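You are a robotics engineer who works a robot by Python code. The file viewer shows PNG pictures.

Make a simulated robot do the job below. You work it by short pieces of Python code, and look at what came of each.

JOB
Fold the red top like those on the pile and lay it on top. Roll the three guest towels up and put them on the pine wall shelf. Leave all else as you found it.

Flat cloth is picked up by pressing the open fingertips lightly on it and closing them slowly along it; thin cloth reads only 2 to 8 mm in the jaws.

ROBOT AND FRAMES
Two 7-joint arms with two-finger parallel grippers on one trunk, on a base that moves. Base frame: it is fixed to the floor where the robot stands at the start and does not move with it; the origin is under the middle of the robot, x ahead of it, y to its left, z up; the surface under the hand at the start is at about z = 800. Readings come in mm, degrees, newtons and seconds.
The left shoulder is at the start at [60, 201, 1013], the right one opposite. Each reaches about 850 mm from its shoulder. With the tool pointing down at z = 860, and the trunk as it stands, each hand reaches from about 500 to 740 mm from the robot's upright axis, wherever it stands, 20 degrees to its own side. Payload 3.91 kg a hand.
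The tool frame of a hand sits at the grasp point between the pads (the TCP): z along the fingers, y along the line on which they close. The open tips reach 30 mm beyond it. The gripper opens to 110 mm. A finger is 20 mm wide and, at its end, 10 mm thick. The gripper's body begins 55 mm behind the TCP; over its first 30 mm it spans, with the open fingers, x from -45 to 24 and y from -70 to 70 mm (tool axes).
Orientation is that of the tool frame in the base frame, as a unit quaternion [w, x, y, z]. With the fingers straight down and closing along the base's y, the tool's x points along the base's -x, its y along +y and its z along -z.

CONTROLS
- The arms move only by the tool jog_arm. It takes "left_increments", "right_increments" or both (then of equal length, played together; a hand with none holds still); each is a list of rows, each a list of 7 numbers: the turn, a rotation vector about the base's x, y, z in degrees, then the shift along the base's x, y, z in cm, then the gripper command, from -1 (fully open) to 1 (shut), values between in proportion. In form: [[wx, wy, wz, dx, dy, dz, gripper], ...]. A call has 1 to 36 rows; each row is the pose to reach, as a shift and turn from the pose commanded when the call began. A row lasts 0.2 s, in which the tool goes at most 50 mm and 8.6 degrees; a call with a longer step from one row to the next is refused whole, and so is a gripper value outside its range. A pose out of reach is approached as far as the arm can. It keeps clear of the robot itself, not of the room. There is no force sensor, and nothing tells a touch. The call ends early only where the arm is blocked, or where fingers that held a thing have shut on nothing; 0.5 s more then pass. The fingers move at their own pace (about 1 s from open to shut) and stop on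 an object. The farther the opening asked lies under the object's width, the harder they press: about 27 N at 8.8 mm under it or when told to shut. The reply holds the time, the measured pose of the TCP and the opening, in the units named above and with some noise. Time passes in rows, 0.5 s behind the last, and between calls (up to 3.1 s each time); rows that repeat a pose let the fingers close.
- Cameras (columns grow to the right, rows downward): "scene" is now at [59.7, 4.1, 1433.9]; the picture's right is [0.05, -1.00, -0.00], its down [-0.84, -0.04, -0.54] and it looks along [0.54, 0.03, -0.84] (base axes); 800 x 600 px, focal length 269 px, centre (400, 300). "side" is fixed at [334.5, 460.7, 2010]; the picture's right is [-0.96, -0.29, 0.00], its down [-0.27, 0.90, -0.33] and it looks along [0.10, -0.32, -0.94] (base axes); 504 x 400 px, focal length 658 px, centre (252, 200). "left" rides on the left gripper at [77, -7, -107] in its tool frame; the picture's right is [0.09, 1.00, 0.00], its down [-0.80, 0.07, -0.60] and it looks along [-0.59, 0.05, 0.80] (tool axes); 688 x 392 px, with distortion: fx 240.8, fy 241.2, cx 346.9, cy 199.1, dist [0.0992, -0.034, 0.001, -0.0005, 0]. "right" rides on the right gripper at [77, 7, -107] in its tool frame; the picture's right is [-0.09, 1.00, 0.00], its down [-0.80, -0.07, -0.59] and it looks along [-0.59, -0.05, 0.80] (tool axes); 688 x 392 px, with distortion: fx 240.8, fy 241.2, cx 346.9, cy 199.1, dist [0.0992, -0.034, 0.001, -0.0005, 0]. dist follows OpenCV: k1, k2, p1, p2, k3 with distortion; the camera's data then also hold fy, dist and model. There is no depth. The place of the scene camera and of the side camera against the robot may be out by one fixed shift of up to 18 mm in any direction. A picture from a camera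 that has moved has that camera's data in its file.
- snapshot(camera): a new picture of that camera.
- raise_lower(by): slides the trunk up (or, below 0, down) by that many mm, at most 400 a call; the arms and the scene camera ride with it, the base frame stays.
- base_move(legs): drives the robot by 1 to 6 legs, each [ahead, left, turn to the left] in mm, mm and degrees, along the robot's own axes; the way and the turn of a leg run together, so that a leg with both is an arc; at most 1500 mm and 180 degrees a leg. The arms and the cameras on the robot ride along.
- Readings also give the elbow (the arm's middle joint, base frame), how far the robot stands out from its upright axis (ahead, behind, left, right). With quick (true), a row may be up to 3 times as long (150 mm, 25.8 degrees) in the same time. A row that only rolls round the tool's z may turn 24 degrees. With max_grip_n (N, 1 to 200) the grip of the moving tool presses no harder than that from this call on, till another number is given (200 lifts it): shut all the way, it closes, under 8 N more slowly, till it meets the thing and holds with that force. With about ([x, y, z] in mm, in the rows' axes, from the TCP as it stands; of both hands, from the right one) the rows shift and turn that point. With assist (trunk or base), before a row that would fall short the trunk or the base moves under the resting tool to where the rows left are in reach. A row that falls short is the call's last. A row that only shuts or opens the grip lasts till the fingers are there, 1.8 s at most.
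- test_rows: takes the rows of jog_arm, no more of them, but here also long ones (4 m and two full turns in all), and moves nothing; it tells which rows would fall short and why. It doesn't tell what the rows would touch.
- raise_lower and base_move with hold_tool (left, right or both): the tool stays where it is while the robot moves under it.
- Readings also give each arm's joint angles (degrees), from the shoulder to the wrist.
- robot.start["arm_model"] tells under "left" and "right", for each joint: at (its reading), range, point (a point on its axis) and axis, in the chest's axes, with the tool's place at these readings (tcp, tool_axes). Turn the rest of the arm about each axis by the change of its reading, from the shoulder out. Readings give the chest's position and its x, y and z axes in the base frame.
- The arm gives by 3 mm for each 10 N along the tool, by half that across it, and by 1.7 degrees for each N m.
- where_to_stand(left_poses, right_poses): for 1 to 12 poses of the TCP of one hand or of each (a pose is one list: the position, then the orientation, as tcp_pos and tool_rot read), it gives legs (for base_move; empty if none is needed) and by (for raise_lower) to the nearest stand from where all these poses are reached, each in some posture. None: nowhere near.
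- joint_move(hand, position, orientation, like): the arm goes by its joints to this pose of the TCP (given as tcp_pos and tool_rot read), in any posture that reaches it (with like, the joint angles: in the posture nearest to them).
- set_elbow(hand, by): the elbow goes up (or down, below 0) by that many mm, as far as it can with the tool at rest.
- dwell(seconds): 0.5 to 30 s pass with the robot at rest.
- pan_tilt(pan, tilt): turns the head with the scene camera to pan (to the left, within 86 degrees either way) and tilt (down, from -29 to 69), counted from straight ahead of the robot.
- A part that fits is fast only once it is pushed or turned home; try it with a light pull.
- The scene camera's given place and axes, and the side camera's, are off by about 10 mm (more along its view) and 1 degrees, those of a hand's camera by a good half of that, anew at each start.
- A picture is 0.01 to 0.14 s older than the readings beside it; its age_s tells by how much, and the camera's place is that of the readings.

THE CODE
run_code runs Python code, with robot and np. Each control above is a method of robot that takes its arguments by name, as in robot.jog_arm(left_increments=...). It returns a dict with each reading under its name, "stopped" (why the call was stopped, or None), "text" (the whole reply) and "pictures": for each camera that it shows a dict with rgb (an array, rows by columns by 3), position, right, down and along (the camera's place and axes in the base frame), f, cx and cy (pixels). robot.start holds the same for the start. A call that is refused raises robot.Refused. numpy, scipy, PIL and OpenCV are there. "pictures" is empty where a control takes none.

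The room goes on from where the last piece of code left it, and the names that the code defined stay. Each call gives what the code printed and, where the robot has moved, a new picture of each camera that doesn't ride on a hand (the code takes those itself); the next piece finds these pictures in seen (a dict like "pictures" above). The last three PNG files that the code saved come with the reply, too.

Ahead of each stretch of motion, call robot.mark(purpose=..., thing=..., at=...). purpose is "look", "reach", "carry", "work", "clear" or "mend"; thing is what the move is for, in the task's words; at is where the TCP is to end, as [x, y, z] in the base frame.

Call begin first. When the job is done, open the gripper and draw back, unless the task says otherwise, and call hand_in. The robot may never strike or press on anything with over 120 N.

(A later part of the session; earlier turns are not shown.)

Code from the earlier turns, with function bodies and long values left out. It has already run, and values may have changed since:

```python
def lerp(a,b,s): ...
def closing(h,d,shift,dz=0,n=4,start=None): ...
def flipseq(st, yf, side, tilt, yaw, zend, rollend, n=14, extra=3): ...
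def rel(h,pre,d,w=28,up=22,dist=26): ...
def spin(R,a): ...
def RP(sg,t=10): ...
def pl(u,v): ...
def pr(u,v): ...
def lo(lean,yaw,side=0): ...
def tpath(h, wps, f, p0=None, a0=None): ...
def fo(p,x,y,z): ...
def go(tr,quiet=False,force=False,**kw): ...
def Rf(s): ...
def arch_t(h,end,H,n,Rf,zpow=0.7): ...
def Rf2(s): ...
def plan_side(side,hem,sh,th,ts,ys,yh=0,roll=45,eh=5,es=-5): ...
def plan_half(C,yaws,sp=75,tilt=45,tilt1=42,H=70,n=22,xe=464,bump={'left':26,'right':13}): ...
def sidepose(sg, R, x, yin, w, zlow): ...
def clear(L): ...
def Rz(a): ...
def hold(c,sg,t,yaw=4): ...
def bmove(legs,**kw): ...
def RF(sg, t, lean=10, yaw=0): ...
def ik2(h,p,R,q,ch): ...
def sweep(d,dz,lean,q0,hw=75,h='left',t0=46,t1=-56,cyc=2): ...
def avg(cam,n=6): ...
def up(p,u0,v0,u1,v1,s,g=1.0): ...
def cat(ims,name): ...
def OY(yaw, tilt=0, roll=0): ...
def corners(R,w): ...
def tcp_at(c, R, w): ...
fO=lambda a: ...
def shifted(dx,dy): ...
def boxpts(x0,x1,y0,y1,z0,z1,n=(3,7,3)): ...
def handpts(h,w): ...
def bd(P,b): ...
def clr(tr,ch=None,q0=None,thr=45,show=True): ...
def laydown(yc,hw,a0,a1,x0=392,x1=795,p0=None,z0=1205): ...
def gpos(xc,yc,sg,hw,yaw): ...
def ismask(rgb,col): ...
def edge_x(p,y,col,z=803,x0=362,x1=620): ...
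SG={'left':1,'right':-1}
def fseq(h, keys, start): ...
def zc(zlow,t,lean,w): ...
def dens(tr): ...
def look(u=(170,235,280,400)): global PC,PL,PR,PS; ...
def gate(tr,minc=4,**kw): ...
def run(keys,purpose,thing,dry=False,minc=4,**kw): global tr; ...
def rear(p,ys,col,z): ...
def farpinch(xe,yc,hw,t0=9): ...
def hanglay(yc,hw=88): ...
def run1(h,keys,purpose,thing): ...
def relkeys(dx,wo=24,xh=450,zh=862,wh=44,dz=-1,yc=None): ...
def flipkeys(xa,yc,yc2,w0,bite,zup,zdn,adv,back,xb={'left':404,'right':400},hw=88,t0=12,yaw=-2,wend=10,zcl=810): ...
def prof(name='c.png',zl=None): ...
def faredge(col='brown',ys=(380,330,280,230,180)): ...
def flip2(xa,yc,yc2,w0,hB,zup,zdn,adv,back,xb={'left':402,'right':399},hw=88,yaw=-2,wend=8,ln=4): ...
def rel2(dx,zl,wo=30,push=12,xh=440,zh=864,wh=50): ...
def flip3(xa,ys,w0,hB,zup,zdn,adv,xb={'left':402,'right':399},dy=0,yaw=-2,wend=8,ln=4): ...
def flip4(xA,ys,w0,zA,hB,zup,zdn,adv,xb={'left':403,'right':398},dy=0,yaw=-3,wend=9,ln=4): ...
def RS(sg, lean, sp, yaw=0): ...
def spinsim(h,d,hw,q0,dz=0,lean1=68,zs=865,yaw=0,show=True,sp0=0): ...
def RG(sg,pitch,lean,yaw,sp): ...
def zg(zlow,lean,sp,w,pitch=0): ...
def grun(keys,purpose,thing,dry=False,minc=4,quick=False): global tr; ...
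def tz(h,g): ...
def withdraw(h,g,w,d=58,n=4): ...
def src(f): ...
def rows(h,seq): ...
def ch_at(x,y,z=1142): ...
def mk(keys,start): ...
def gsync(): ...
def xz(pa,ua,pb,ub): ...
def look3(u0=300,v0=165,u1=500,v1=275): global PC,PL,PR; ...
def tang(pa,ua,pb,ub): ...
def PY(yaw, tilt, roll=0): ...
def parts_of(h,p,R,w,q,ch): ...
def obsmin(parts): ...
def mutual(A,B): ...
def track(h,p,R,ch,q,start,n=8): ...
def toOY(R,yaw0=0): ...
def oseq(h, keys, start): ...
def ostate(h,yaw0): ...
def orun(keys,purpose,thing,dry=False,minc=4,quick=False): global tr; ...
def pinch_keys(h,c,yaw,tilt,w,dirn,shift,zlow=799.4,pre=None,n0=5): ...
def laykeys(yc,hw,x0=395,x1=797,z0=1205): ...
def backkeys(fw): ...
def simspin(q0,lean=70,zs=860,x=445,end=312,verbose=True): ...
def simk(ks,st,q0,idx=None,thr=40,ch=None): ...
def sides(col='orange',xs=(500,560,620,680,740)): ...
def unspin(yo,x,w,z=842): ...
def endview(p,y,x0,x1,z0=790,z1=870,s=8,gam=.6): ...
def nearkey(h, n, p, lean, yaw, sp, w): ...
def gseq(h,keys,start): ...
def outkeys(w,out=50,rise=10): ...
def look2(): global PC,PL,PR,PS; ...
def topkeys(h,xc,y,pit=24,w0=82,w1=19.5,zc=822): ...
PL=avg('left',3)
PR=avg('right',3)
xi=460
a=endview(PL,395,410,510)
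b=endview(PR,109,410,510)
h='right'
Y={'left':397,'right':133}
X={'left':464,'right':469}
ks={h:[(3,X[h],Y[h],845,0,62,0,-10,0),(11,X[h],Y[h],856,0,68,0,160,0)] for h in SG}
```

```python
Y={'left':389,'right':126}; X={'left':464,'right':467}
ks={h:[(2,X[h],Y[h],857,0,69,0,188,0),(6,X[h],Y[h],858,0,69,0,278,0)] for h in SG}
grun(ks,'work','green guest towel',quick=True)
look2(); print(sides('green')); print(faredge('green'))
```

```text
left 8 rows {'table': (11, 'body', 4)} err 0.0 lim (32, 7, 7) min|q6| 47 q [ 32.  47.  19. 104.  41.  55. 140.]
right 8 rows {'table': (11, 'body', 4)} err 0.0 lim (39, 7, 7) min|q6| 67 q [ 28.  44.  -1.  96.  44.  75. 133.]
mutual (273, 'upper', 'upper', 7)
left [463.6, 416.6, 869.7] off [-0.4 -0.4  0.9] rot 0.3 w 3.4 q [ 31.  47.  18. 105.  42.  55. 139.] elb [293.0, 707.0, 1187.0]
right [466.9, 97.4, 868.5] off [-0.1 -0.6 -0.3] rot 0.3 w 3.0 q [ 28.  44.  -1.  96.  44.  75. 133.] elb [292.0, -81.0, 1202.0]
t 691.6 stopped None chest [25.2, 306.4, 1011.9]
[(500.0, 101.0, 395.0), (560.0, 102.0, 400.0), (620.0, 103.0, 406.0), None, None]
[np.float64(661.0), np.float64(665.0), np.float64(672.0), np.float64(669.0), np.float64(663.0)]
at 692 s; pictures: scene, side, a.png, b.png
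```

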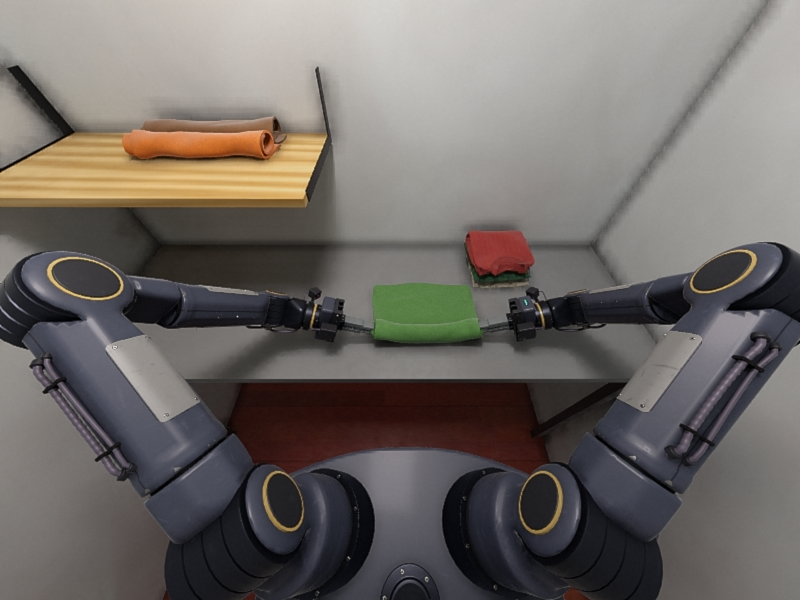

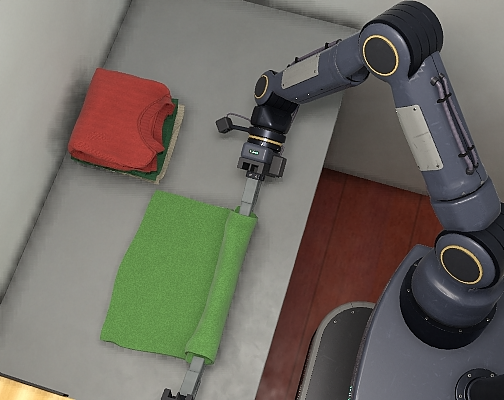

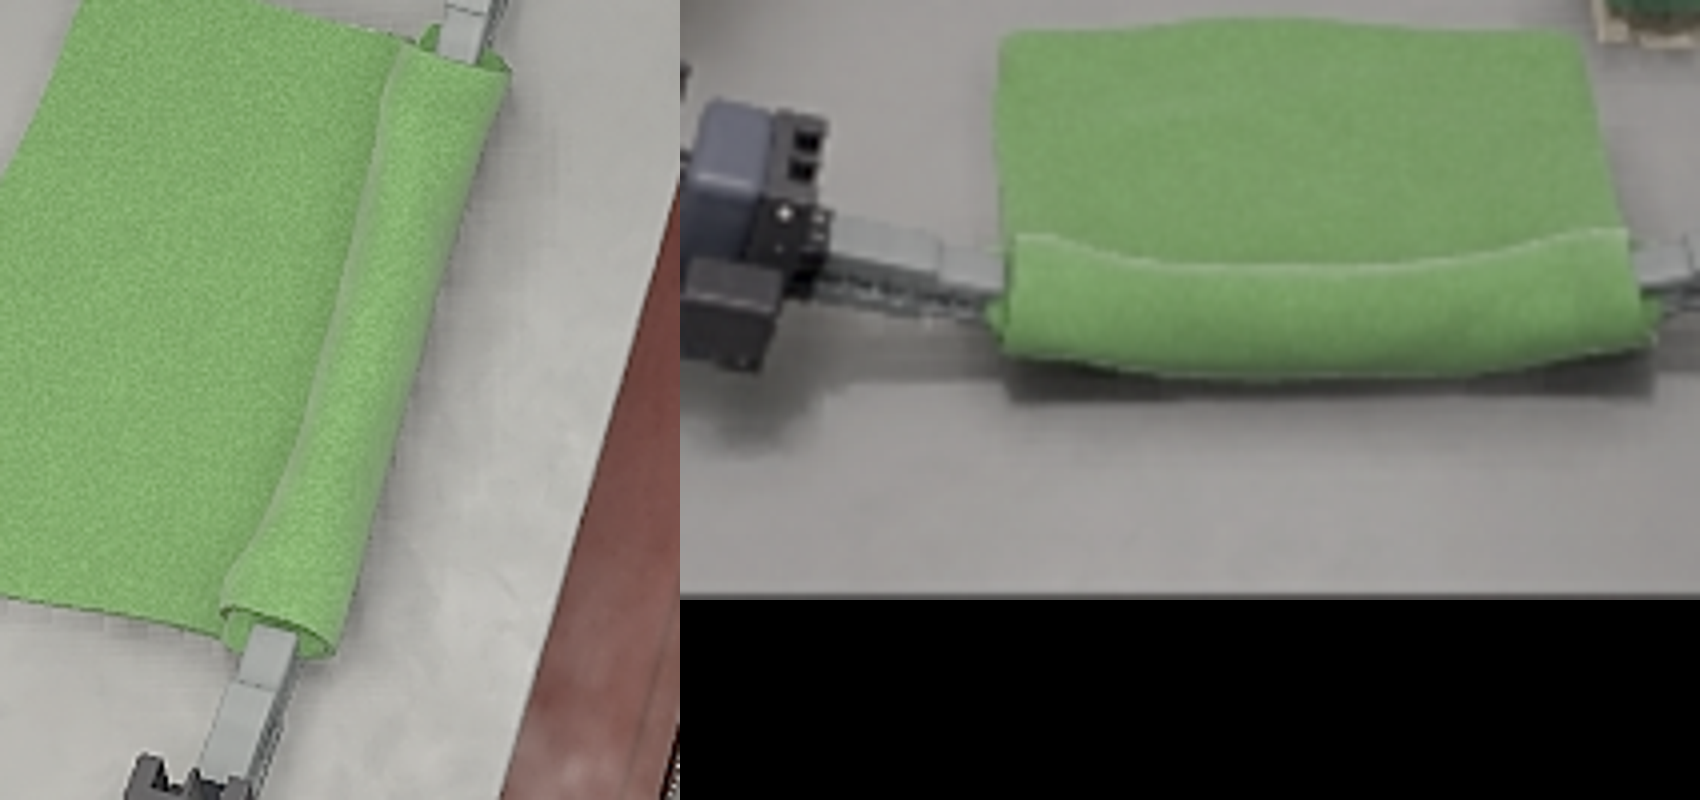

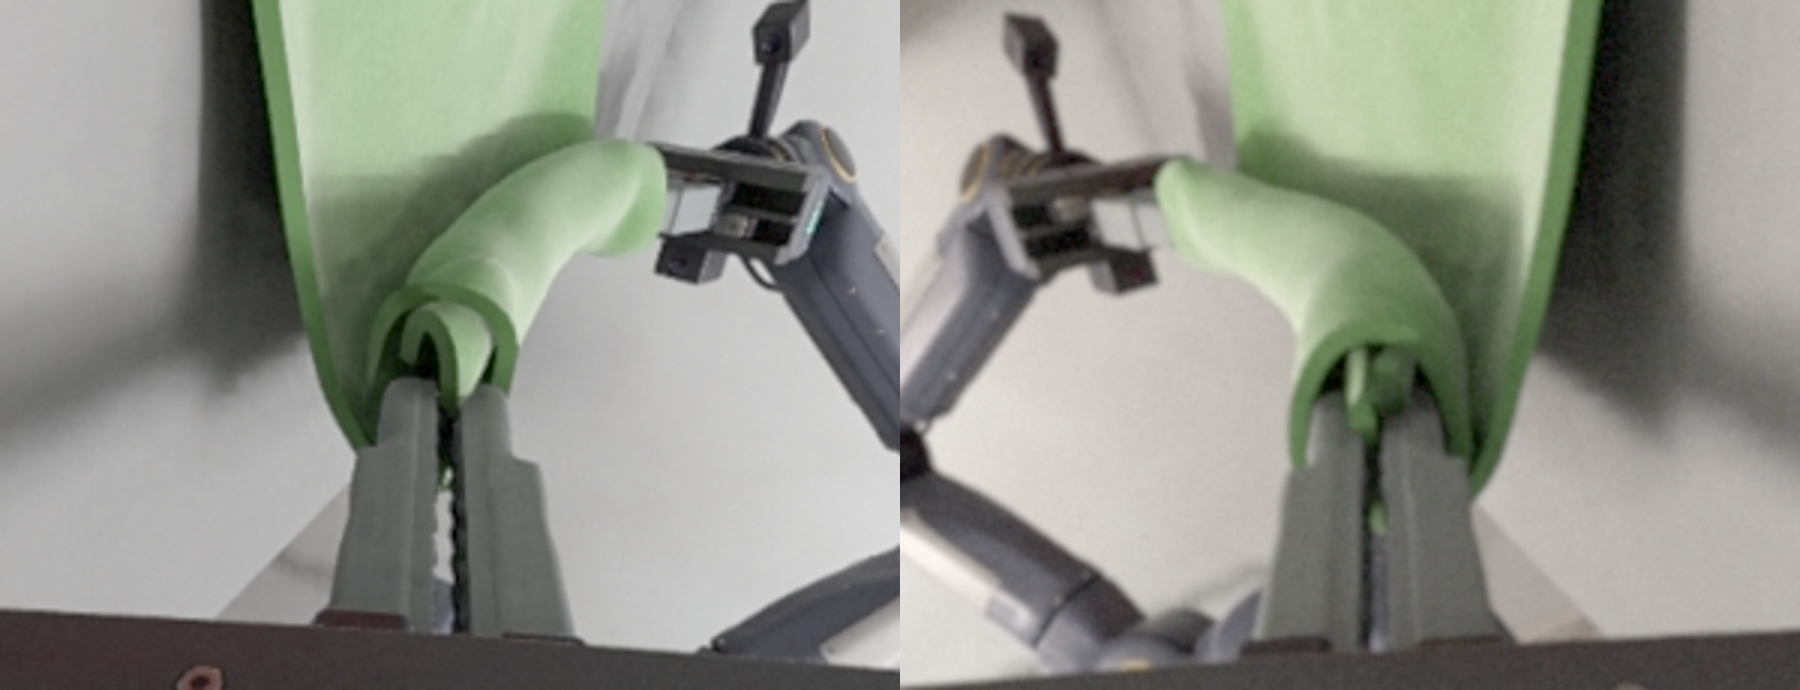

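```python
Y={'left':391,'right':128}; X={'left':464,'right':466}
ks={h:[(2,X[h],Y[h],851,0,66,6*SG[h],304,0),(4,X[h],Y[h],822,0,54,19*SG[h],319,0)] for h in SG}
grun(ks,'work','green guest towel',quick=True)
k=outkeys(13,out=44,rise=6)
grun({'right':k['right']},'clear','green guest towel',quick=True)
look2(); print(sides('green',(470,500,560,620))); print(faredge('green'))
a=endview(PL,400,420,520); b=endview(PR,101,420,520)
cat([a,b],'c.png')
```

```text
left 6 rows {'table': (16, 'cam', 4)} err 0.0 lim (2, 5, 7) min|q6| 29 q [ 24.  40.  13. 119.  65.  29. 170.]
right 6 rows {'table': (16, 'cam', 4)} err 0.0 lim (2, 5, 7) min|q6| 50 q [ 19.  37. -11. 113.  60.  50. 170.]
mutual (273, 'upper', 'upper', 5)
left [456.2, 412.9, 840.0] off [ 0.1 -1.   0.4] rot 0.2 w 3.4 q [ 24.  40.  13. 120.  65.  29. 170.] elb [278.0, 681.0, 1226.0]
right [458.0, 106.0, 839.8] off [-0.1  0.9  0.2] rot 0.4 w 3.0 q [ 19.  36. -11. 113.  60.  51. 169.] elb [274.0, -48.0, 1245.0]
t 693.3 stopped None chest [24.8, 306.5, 1011.3]
right 8 rows {'table': (16, 'cam', 0)} err 0.0 lim (2, 0, 7) min|q6| 51 q [ 22.  36. -14. 108.  53.  58. 167.]
left [456.3, 413.6, 840.3] off [ 0.2 -0.3  0.7] rot 0.1 w 3.4 q [ 24.  39.  13. 120.  65.  29. 170.] elb [278.0, 681.0, 1227.0]
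right [454.7, 60.1, 847.9] off [-0.2 -0.7  0.3] rot 0.2 w 12.9 q [ 22.  35. -14. 108.  53.  58. 167.] elb [265.0, -58.0, 1246.0]
t 695.7 stopped None chest [24.9, 306.3, 1011.2]
[(470.0, 102.0, 384.0), (500.0, 107.0, 397.0), (560.0, 102.0, 399.0), (620.0, 100.0, 400.0)]
[np.float64(657.0), np.float64(657.0), np.float64(662.0), np.float64(656.0), np.float64(649.0)]
at 696 s; pictures: scene, side, a.png, b.png, c.png
```

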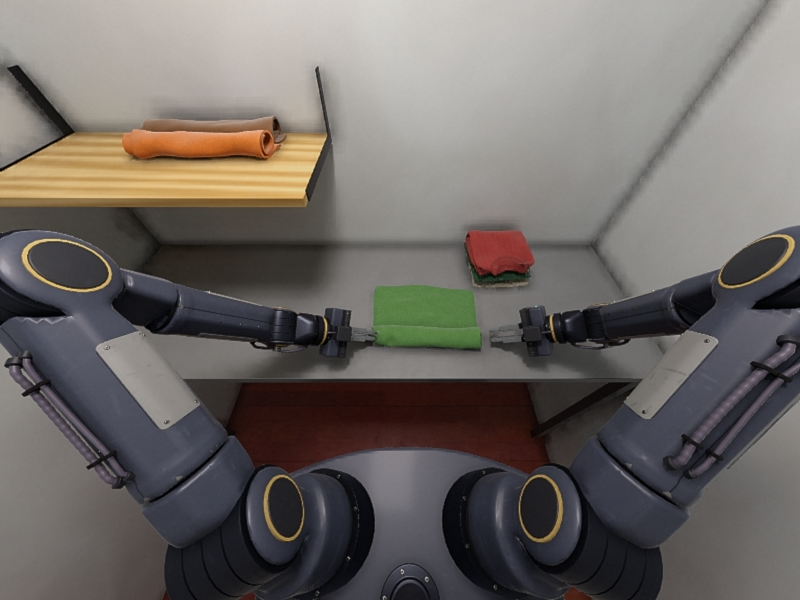

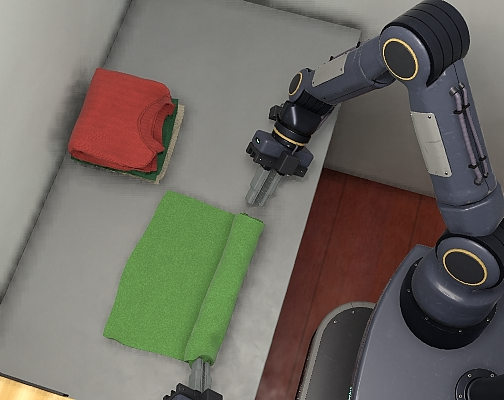

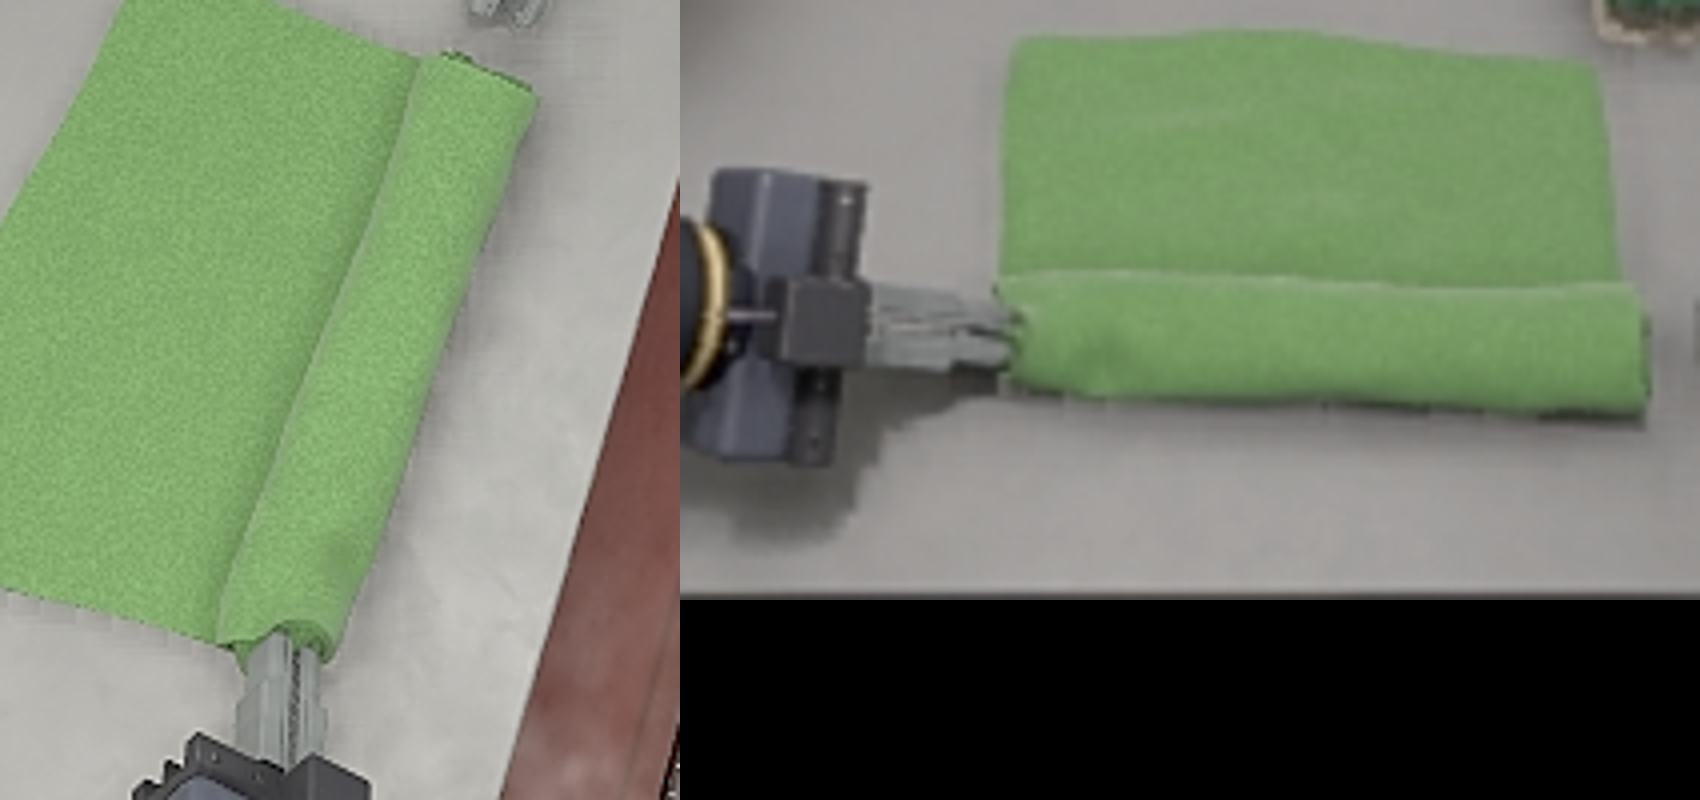

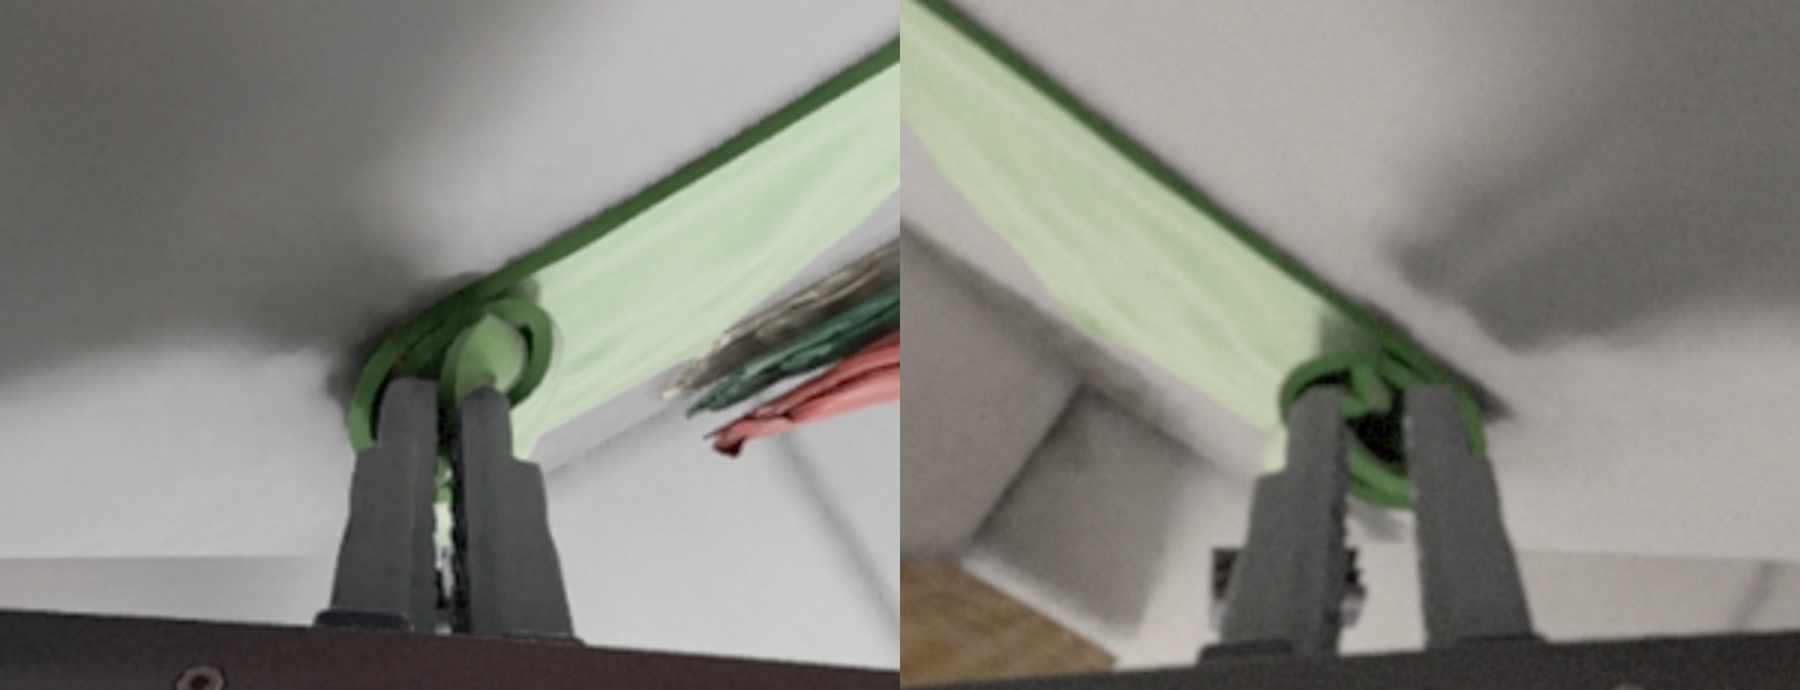

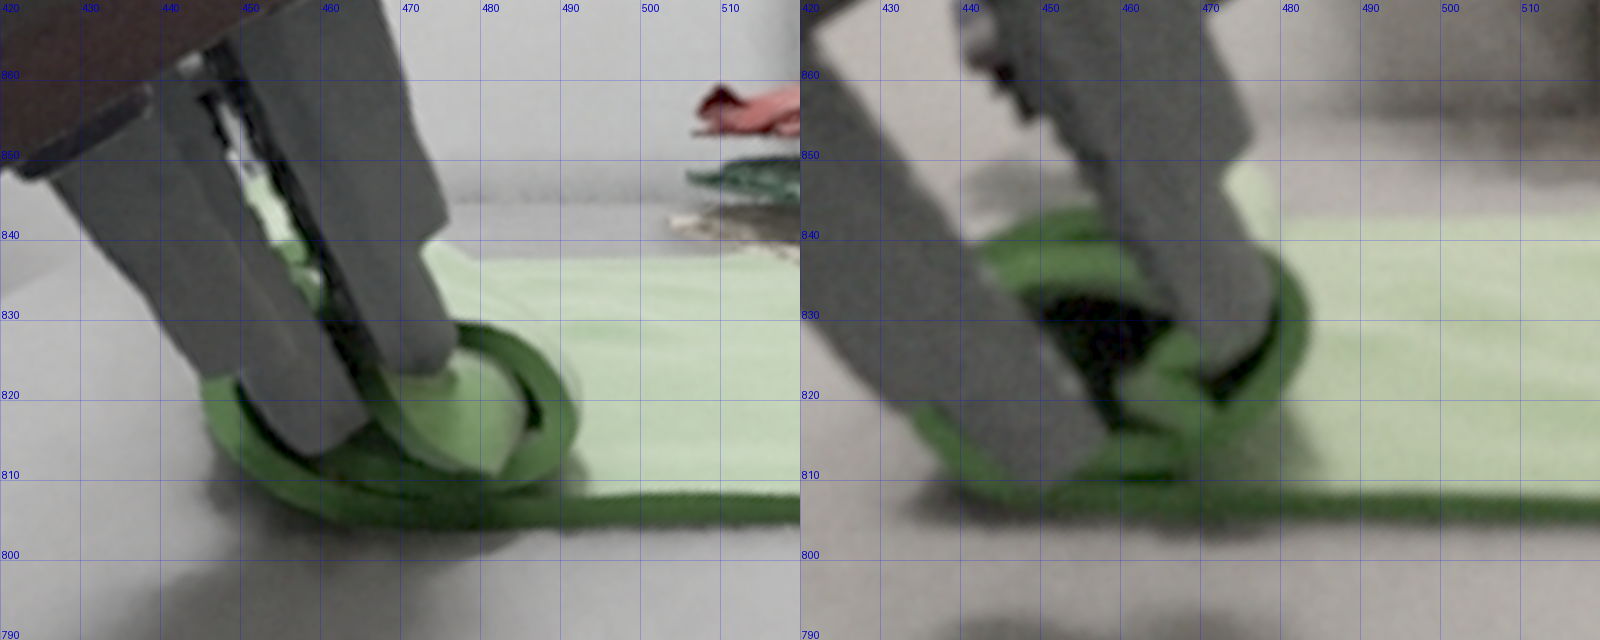

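```python
h='right'; xi=455
ks={h:[(4,457,74,844,0,55,-8,240,16),(13,xi,72,850,0,53,0,-25,22),nearkey(h,4,[xi,84,833],54,0,-78,22)]}
grun(ks,'reach','green guest towel',quick=True)
look2()
a=endview(PR,101,420,520); b=endview(PR,107,420,520)
cat([a,b],'c.png'); print(sides('green',(450,470,500,560,620)))
```

```text
right 21 rows {'table': (24, 'body', 0)} err 0.0 lim (9, 20, 7) min|q6| 60 q [  73.   65.   74.   98.  -31.   65. -163.]
left [456.3, 413.2, 840.3] off [ 0.2 -0.7  0.7] rot 0.1 w 3.4 q [ 24.  40.  13. 120.  65.  29. 170.] elb [279.0, 681.0, 1227.0]
right [457.8, 68.3, 863.3] off [-0.5 -0.6  0. ] rot 0.2 w 22.0 q [  73.   67.   76.   99.  -33.   66. -162.] elb [173.0, -220.0, 1035.0]
t 700.4 stopped None chest [24.8, 306.0, 1012.3]
[(450.0, 105.0, 389.0), (470.0, 102.0, 384.0), (500.0, 107.0, 397.0), (560.0, 102.0, 399.0), (620.0, 100.0, 400.0)]
at 700 s; pictures: scene, side, a.png, b.png, c.png
```

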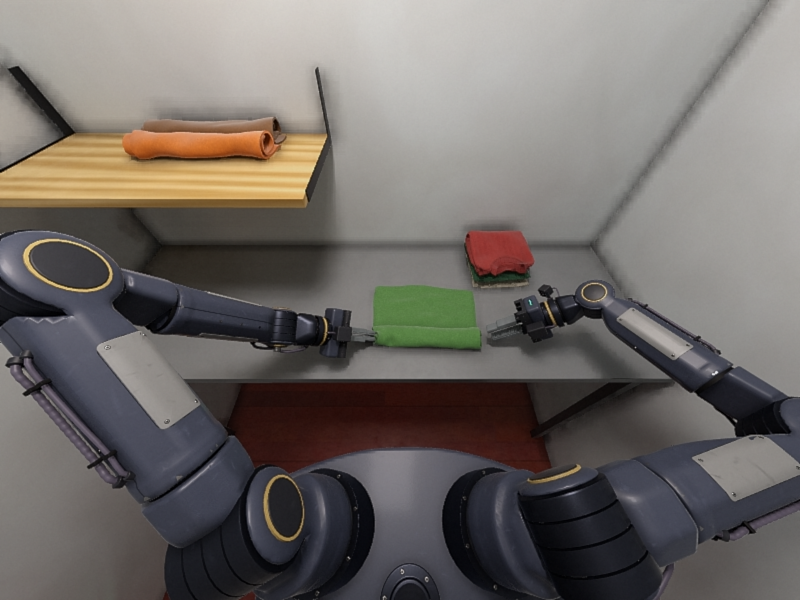

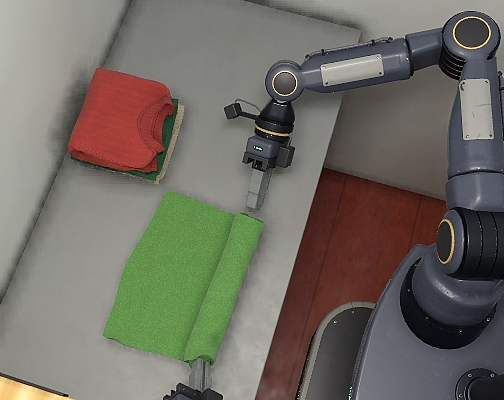

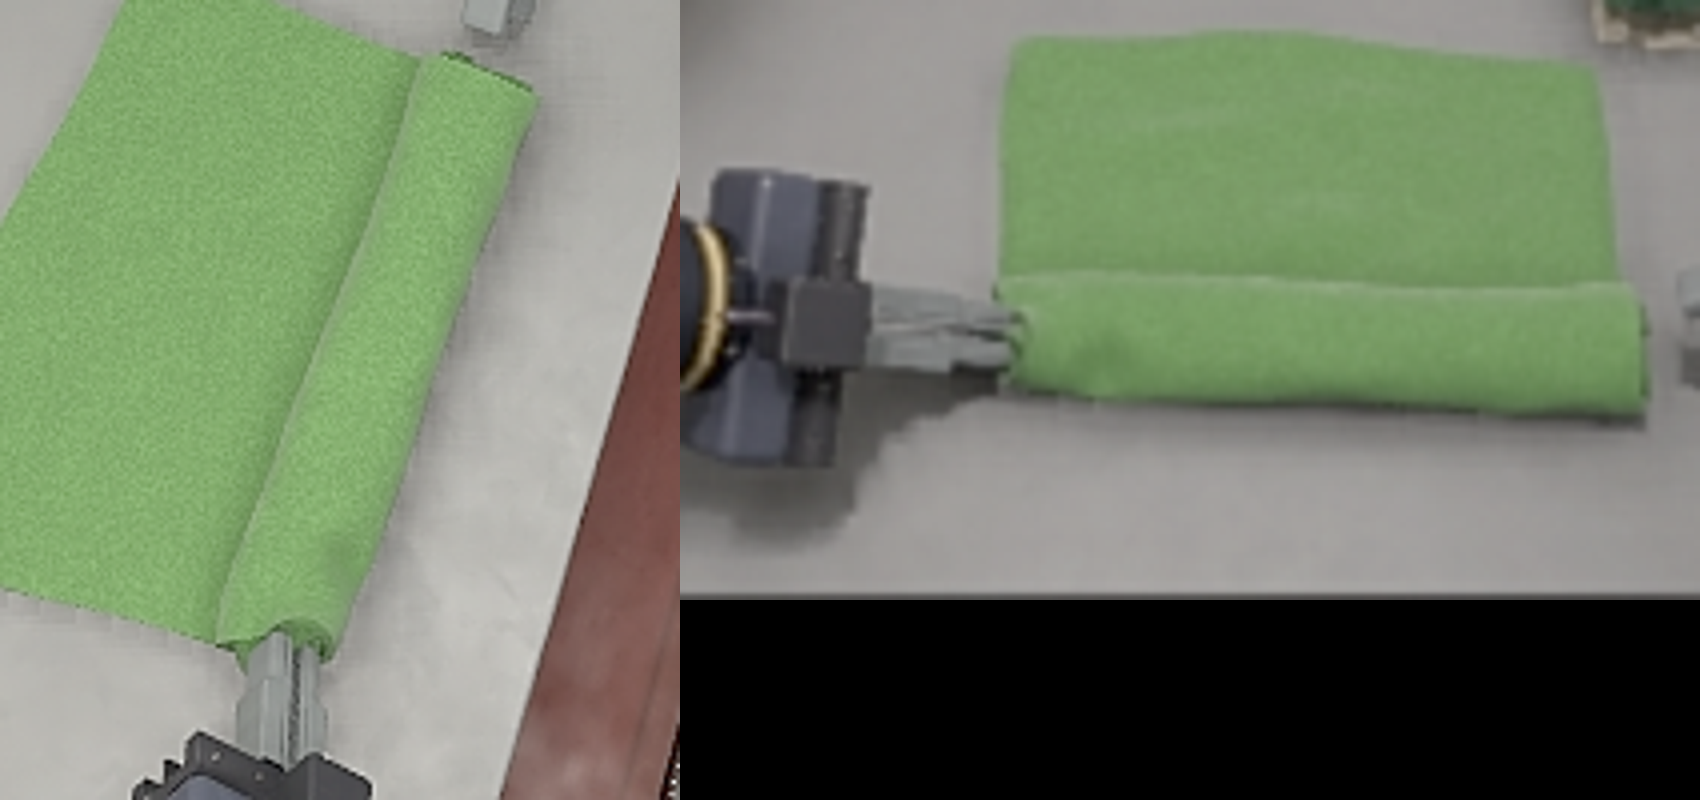

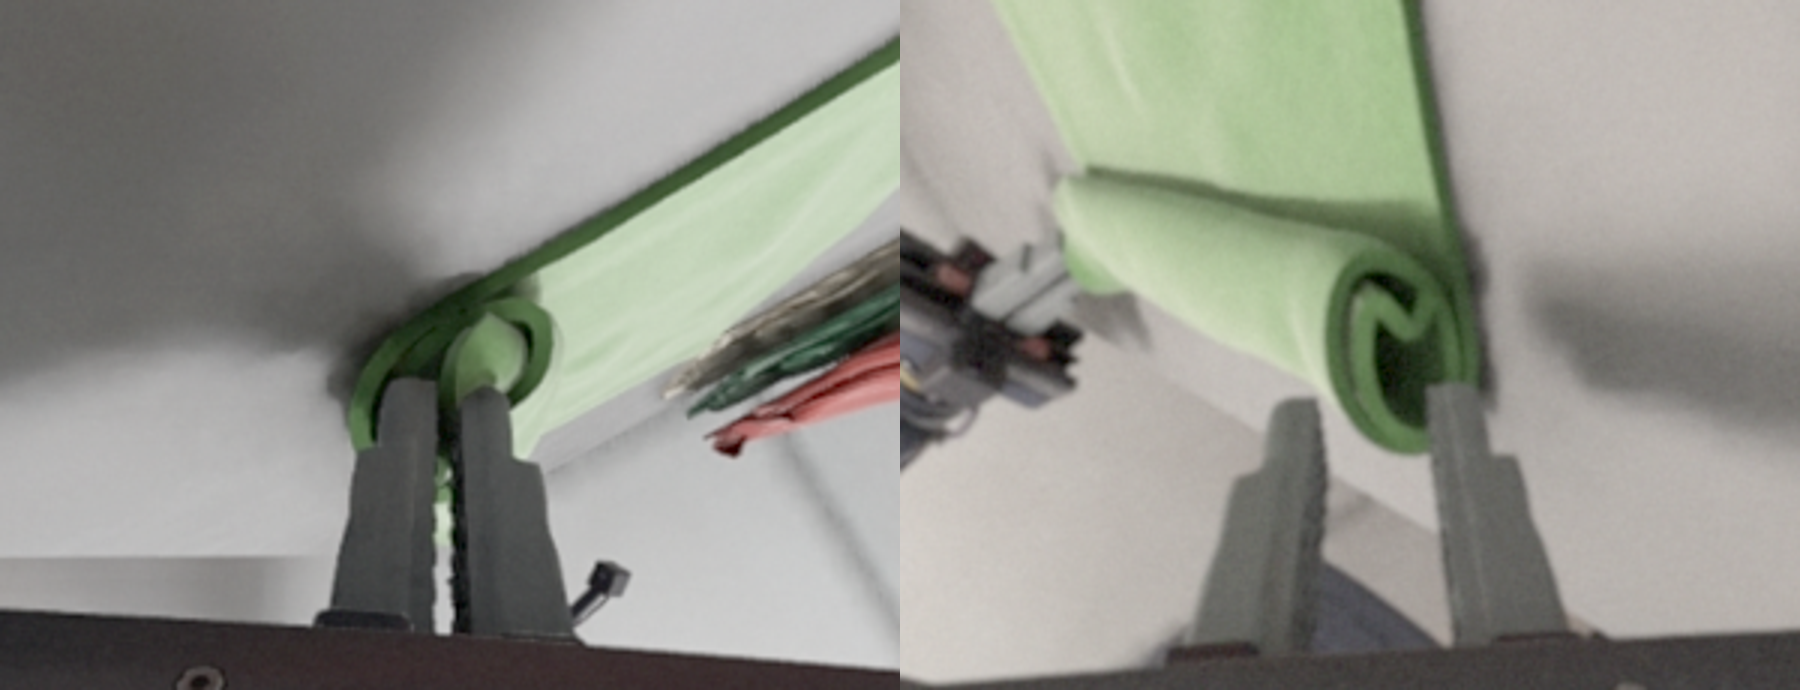

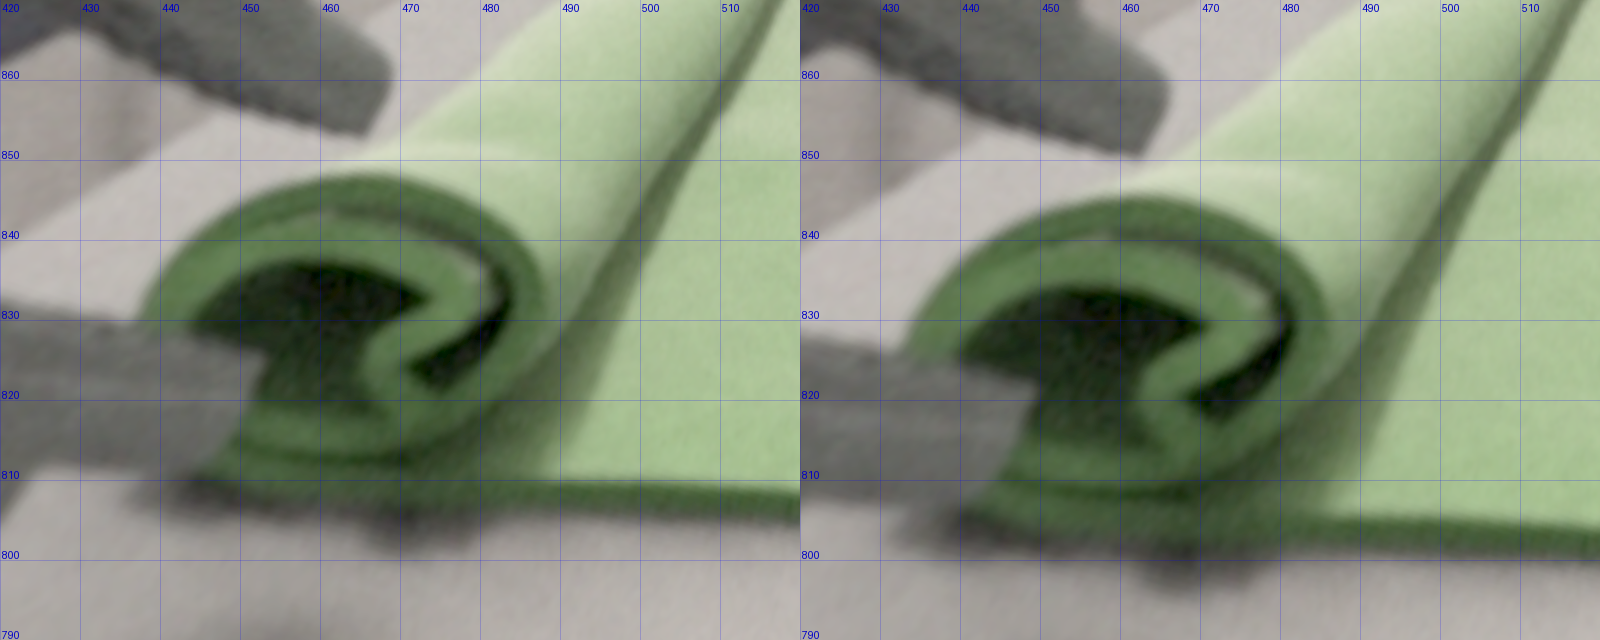

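```python
h='right'
ks={h:[nearkey(h,2,[453,104,827],55,0,-78,27), nearkey(h,3,[453,130,823.5],56,0,-76,27),(3,458,137,831,0,56,0,-68,14),(2,458,137,831,0,56,0,-68,0)]}
grun(ks,'reach','green guest towel')
look2(); print(sides('green',(450,470,500,560,620)))
```

```text
right 10 rows {'table': (17, 'body', 7)} err 0.0 lim (11, 0, 7) min|q6| 58 q [  69.   68.   71.  102.  -32.   58. -151.]
left [456.3, 413.3, 840.3] off [ 0.2 -0.6  0.7] rot 0.1 w 3.4 q [ 24.  40.  13. 120.  65.  29. 170.] elb [279.0, 681.0, 1227.0]
right [458.3, 111.8, 847.5] off [ 0.3 -0.3 -0.3] rot 0.4 w 4.6 q [  69.   68.   71.  102.  -32.   58. -151.] elb [195.0, -213.0, 1031.0]
t 703.4 stopped None chest [24.9, 306.1, 1012.2]
[(450.0, 117.0, 390.0), (470.0, 134.0, 384.0), (500.0, 109.0, 397.0), (560.0, 103.0, 399.0), (620.0, 100.0, 400.0)]
at 703 s; pictures: scene, side, a.png, b.png
```

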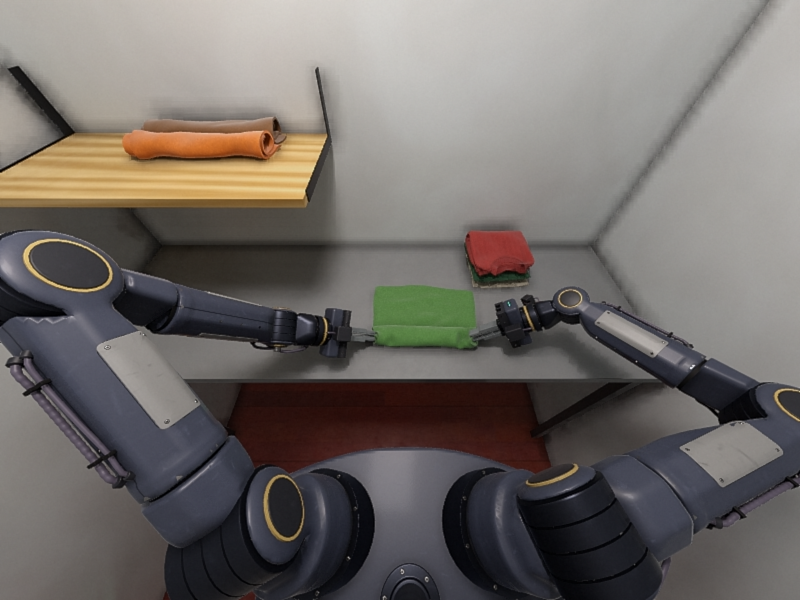

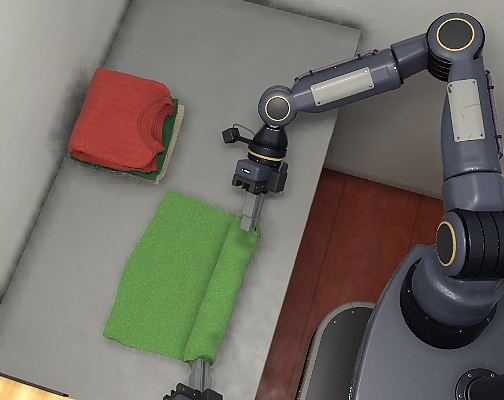

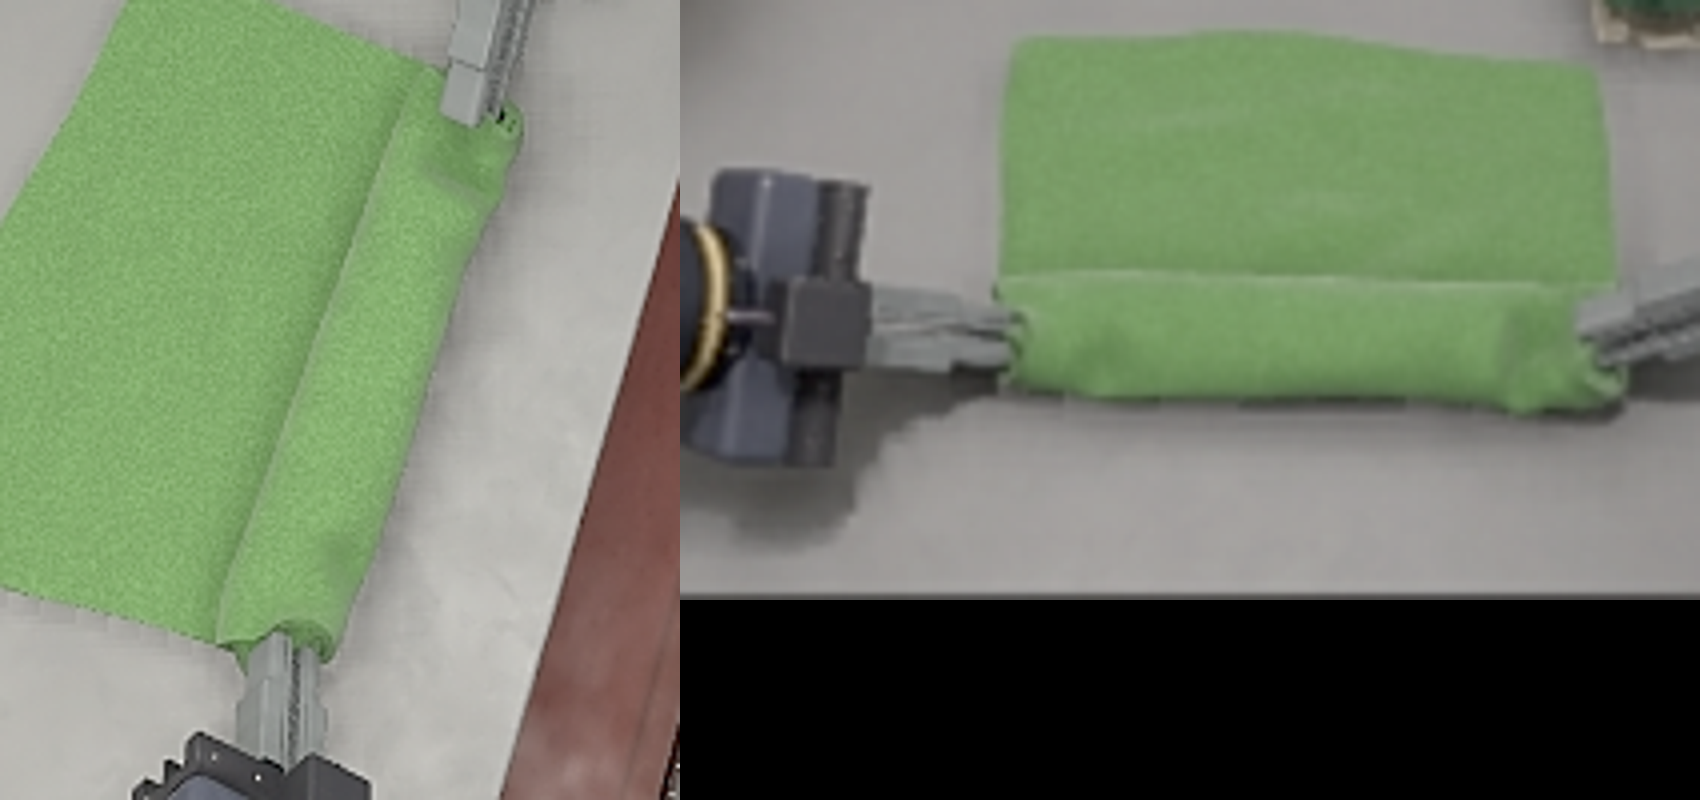

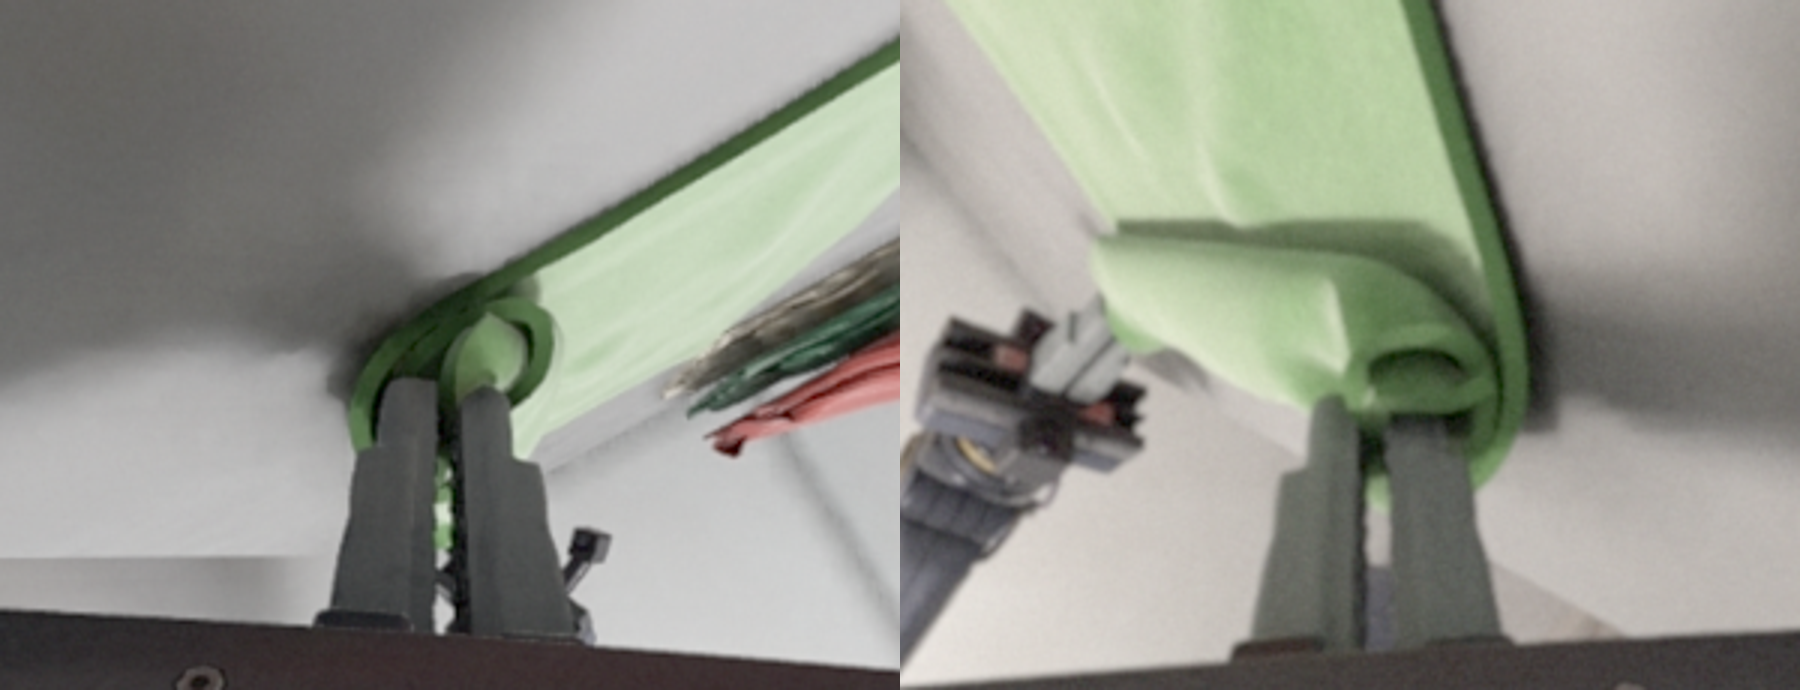

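```python
h='left'; xi=462
k=outkeys(13,out=38,rise=6)[h]
ks={h:k+[(4,461,436,844,0,55,8,240,16),(13,xi,434,850,0,53,0,-25,22),nearkey(h,4,[xi,421,833],54,0,-78,24)]}
grun(ks,'reach','green guest towel',quick=True)
look2()
a=endview(PL,392,420,520); b=endview(PL,400,420,520)
cat([a,b],'c.png'); print(sides('green',(450,470,490,510,560,620)))
```

```text
Traceback (most recent call last):
  File "code249", line 4, in <module>
    grun(ks,'reach','green guest towel',quick=True)
    ~~~~^^^^^^^^^^^^^^^^^^^^^^^^^^^^^^^^^^^^^^^^^^^
  File "code141", line 19, in grun
    elif max(s[1] for s in st)>24 or max(s[0] for s in st)>60: raise RuntimeError(f'too quick {st}')
                                                               ^^^^^^^^^^^^^^^^^^^^^^^^^^^^^^^^^^^^^
RuntimeError: too quick [array([13.2, 25.2])]
at 703 s; pictures: none, as the robot has not moved
```

```python
ks={h:k+[(5,461,436,844,0,55,8,240,16),(14,xi,434,850,0,53,0,-25,22),nearkey(h,4,[xi,421,833],54,0,-78,24)]}
grun(ks,'reach','green guest towel',quick=True)
look2()
a=endview(PL,392,420,520); b=endview(PL,400,420,520)
cat([a,b],'c.png'); print(sides('green',(450,470,490,510,560,620)))
```

```text
left 31 rows {'table': (16, 'cam', 0)} err 0.0 lim (1, 6, 7) min|q6| 29 q [  64.   84.   86.  105.  -57.   64. -135.]
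left [465.6, 435.4, 864.6] off [ 0.1 -0.1  0.5] rot 0.1 w 24.3 q [  64.   84.   86.  106.  -58.   64. -135.] elb [230.0, 803.0, 940.0]
right [458.2, 111.8, 847.8] off [ 0.2 -0.3  0. ] rot 0.4 w 4.6 q [  69.   68.   71.  102.  -32.   58. -151.] elb [195.0, -213.0, 1031.0]
t 715.1 stopped None chest [24.9, 306.4, 1012.9]
[(450.0, 117.0, 396.0), (470.0, 134.0, 400.0), (490.0, 111.0, 401.0), (510.0, 108.0, 398.0), (560.0, 103.0, 399.0), (620.0, 100.0, 400.0)]
at 715 s; pictures: scene, side, a.png, b.png, c.png
```

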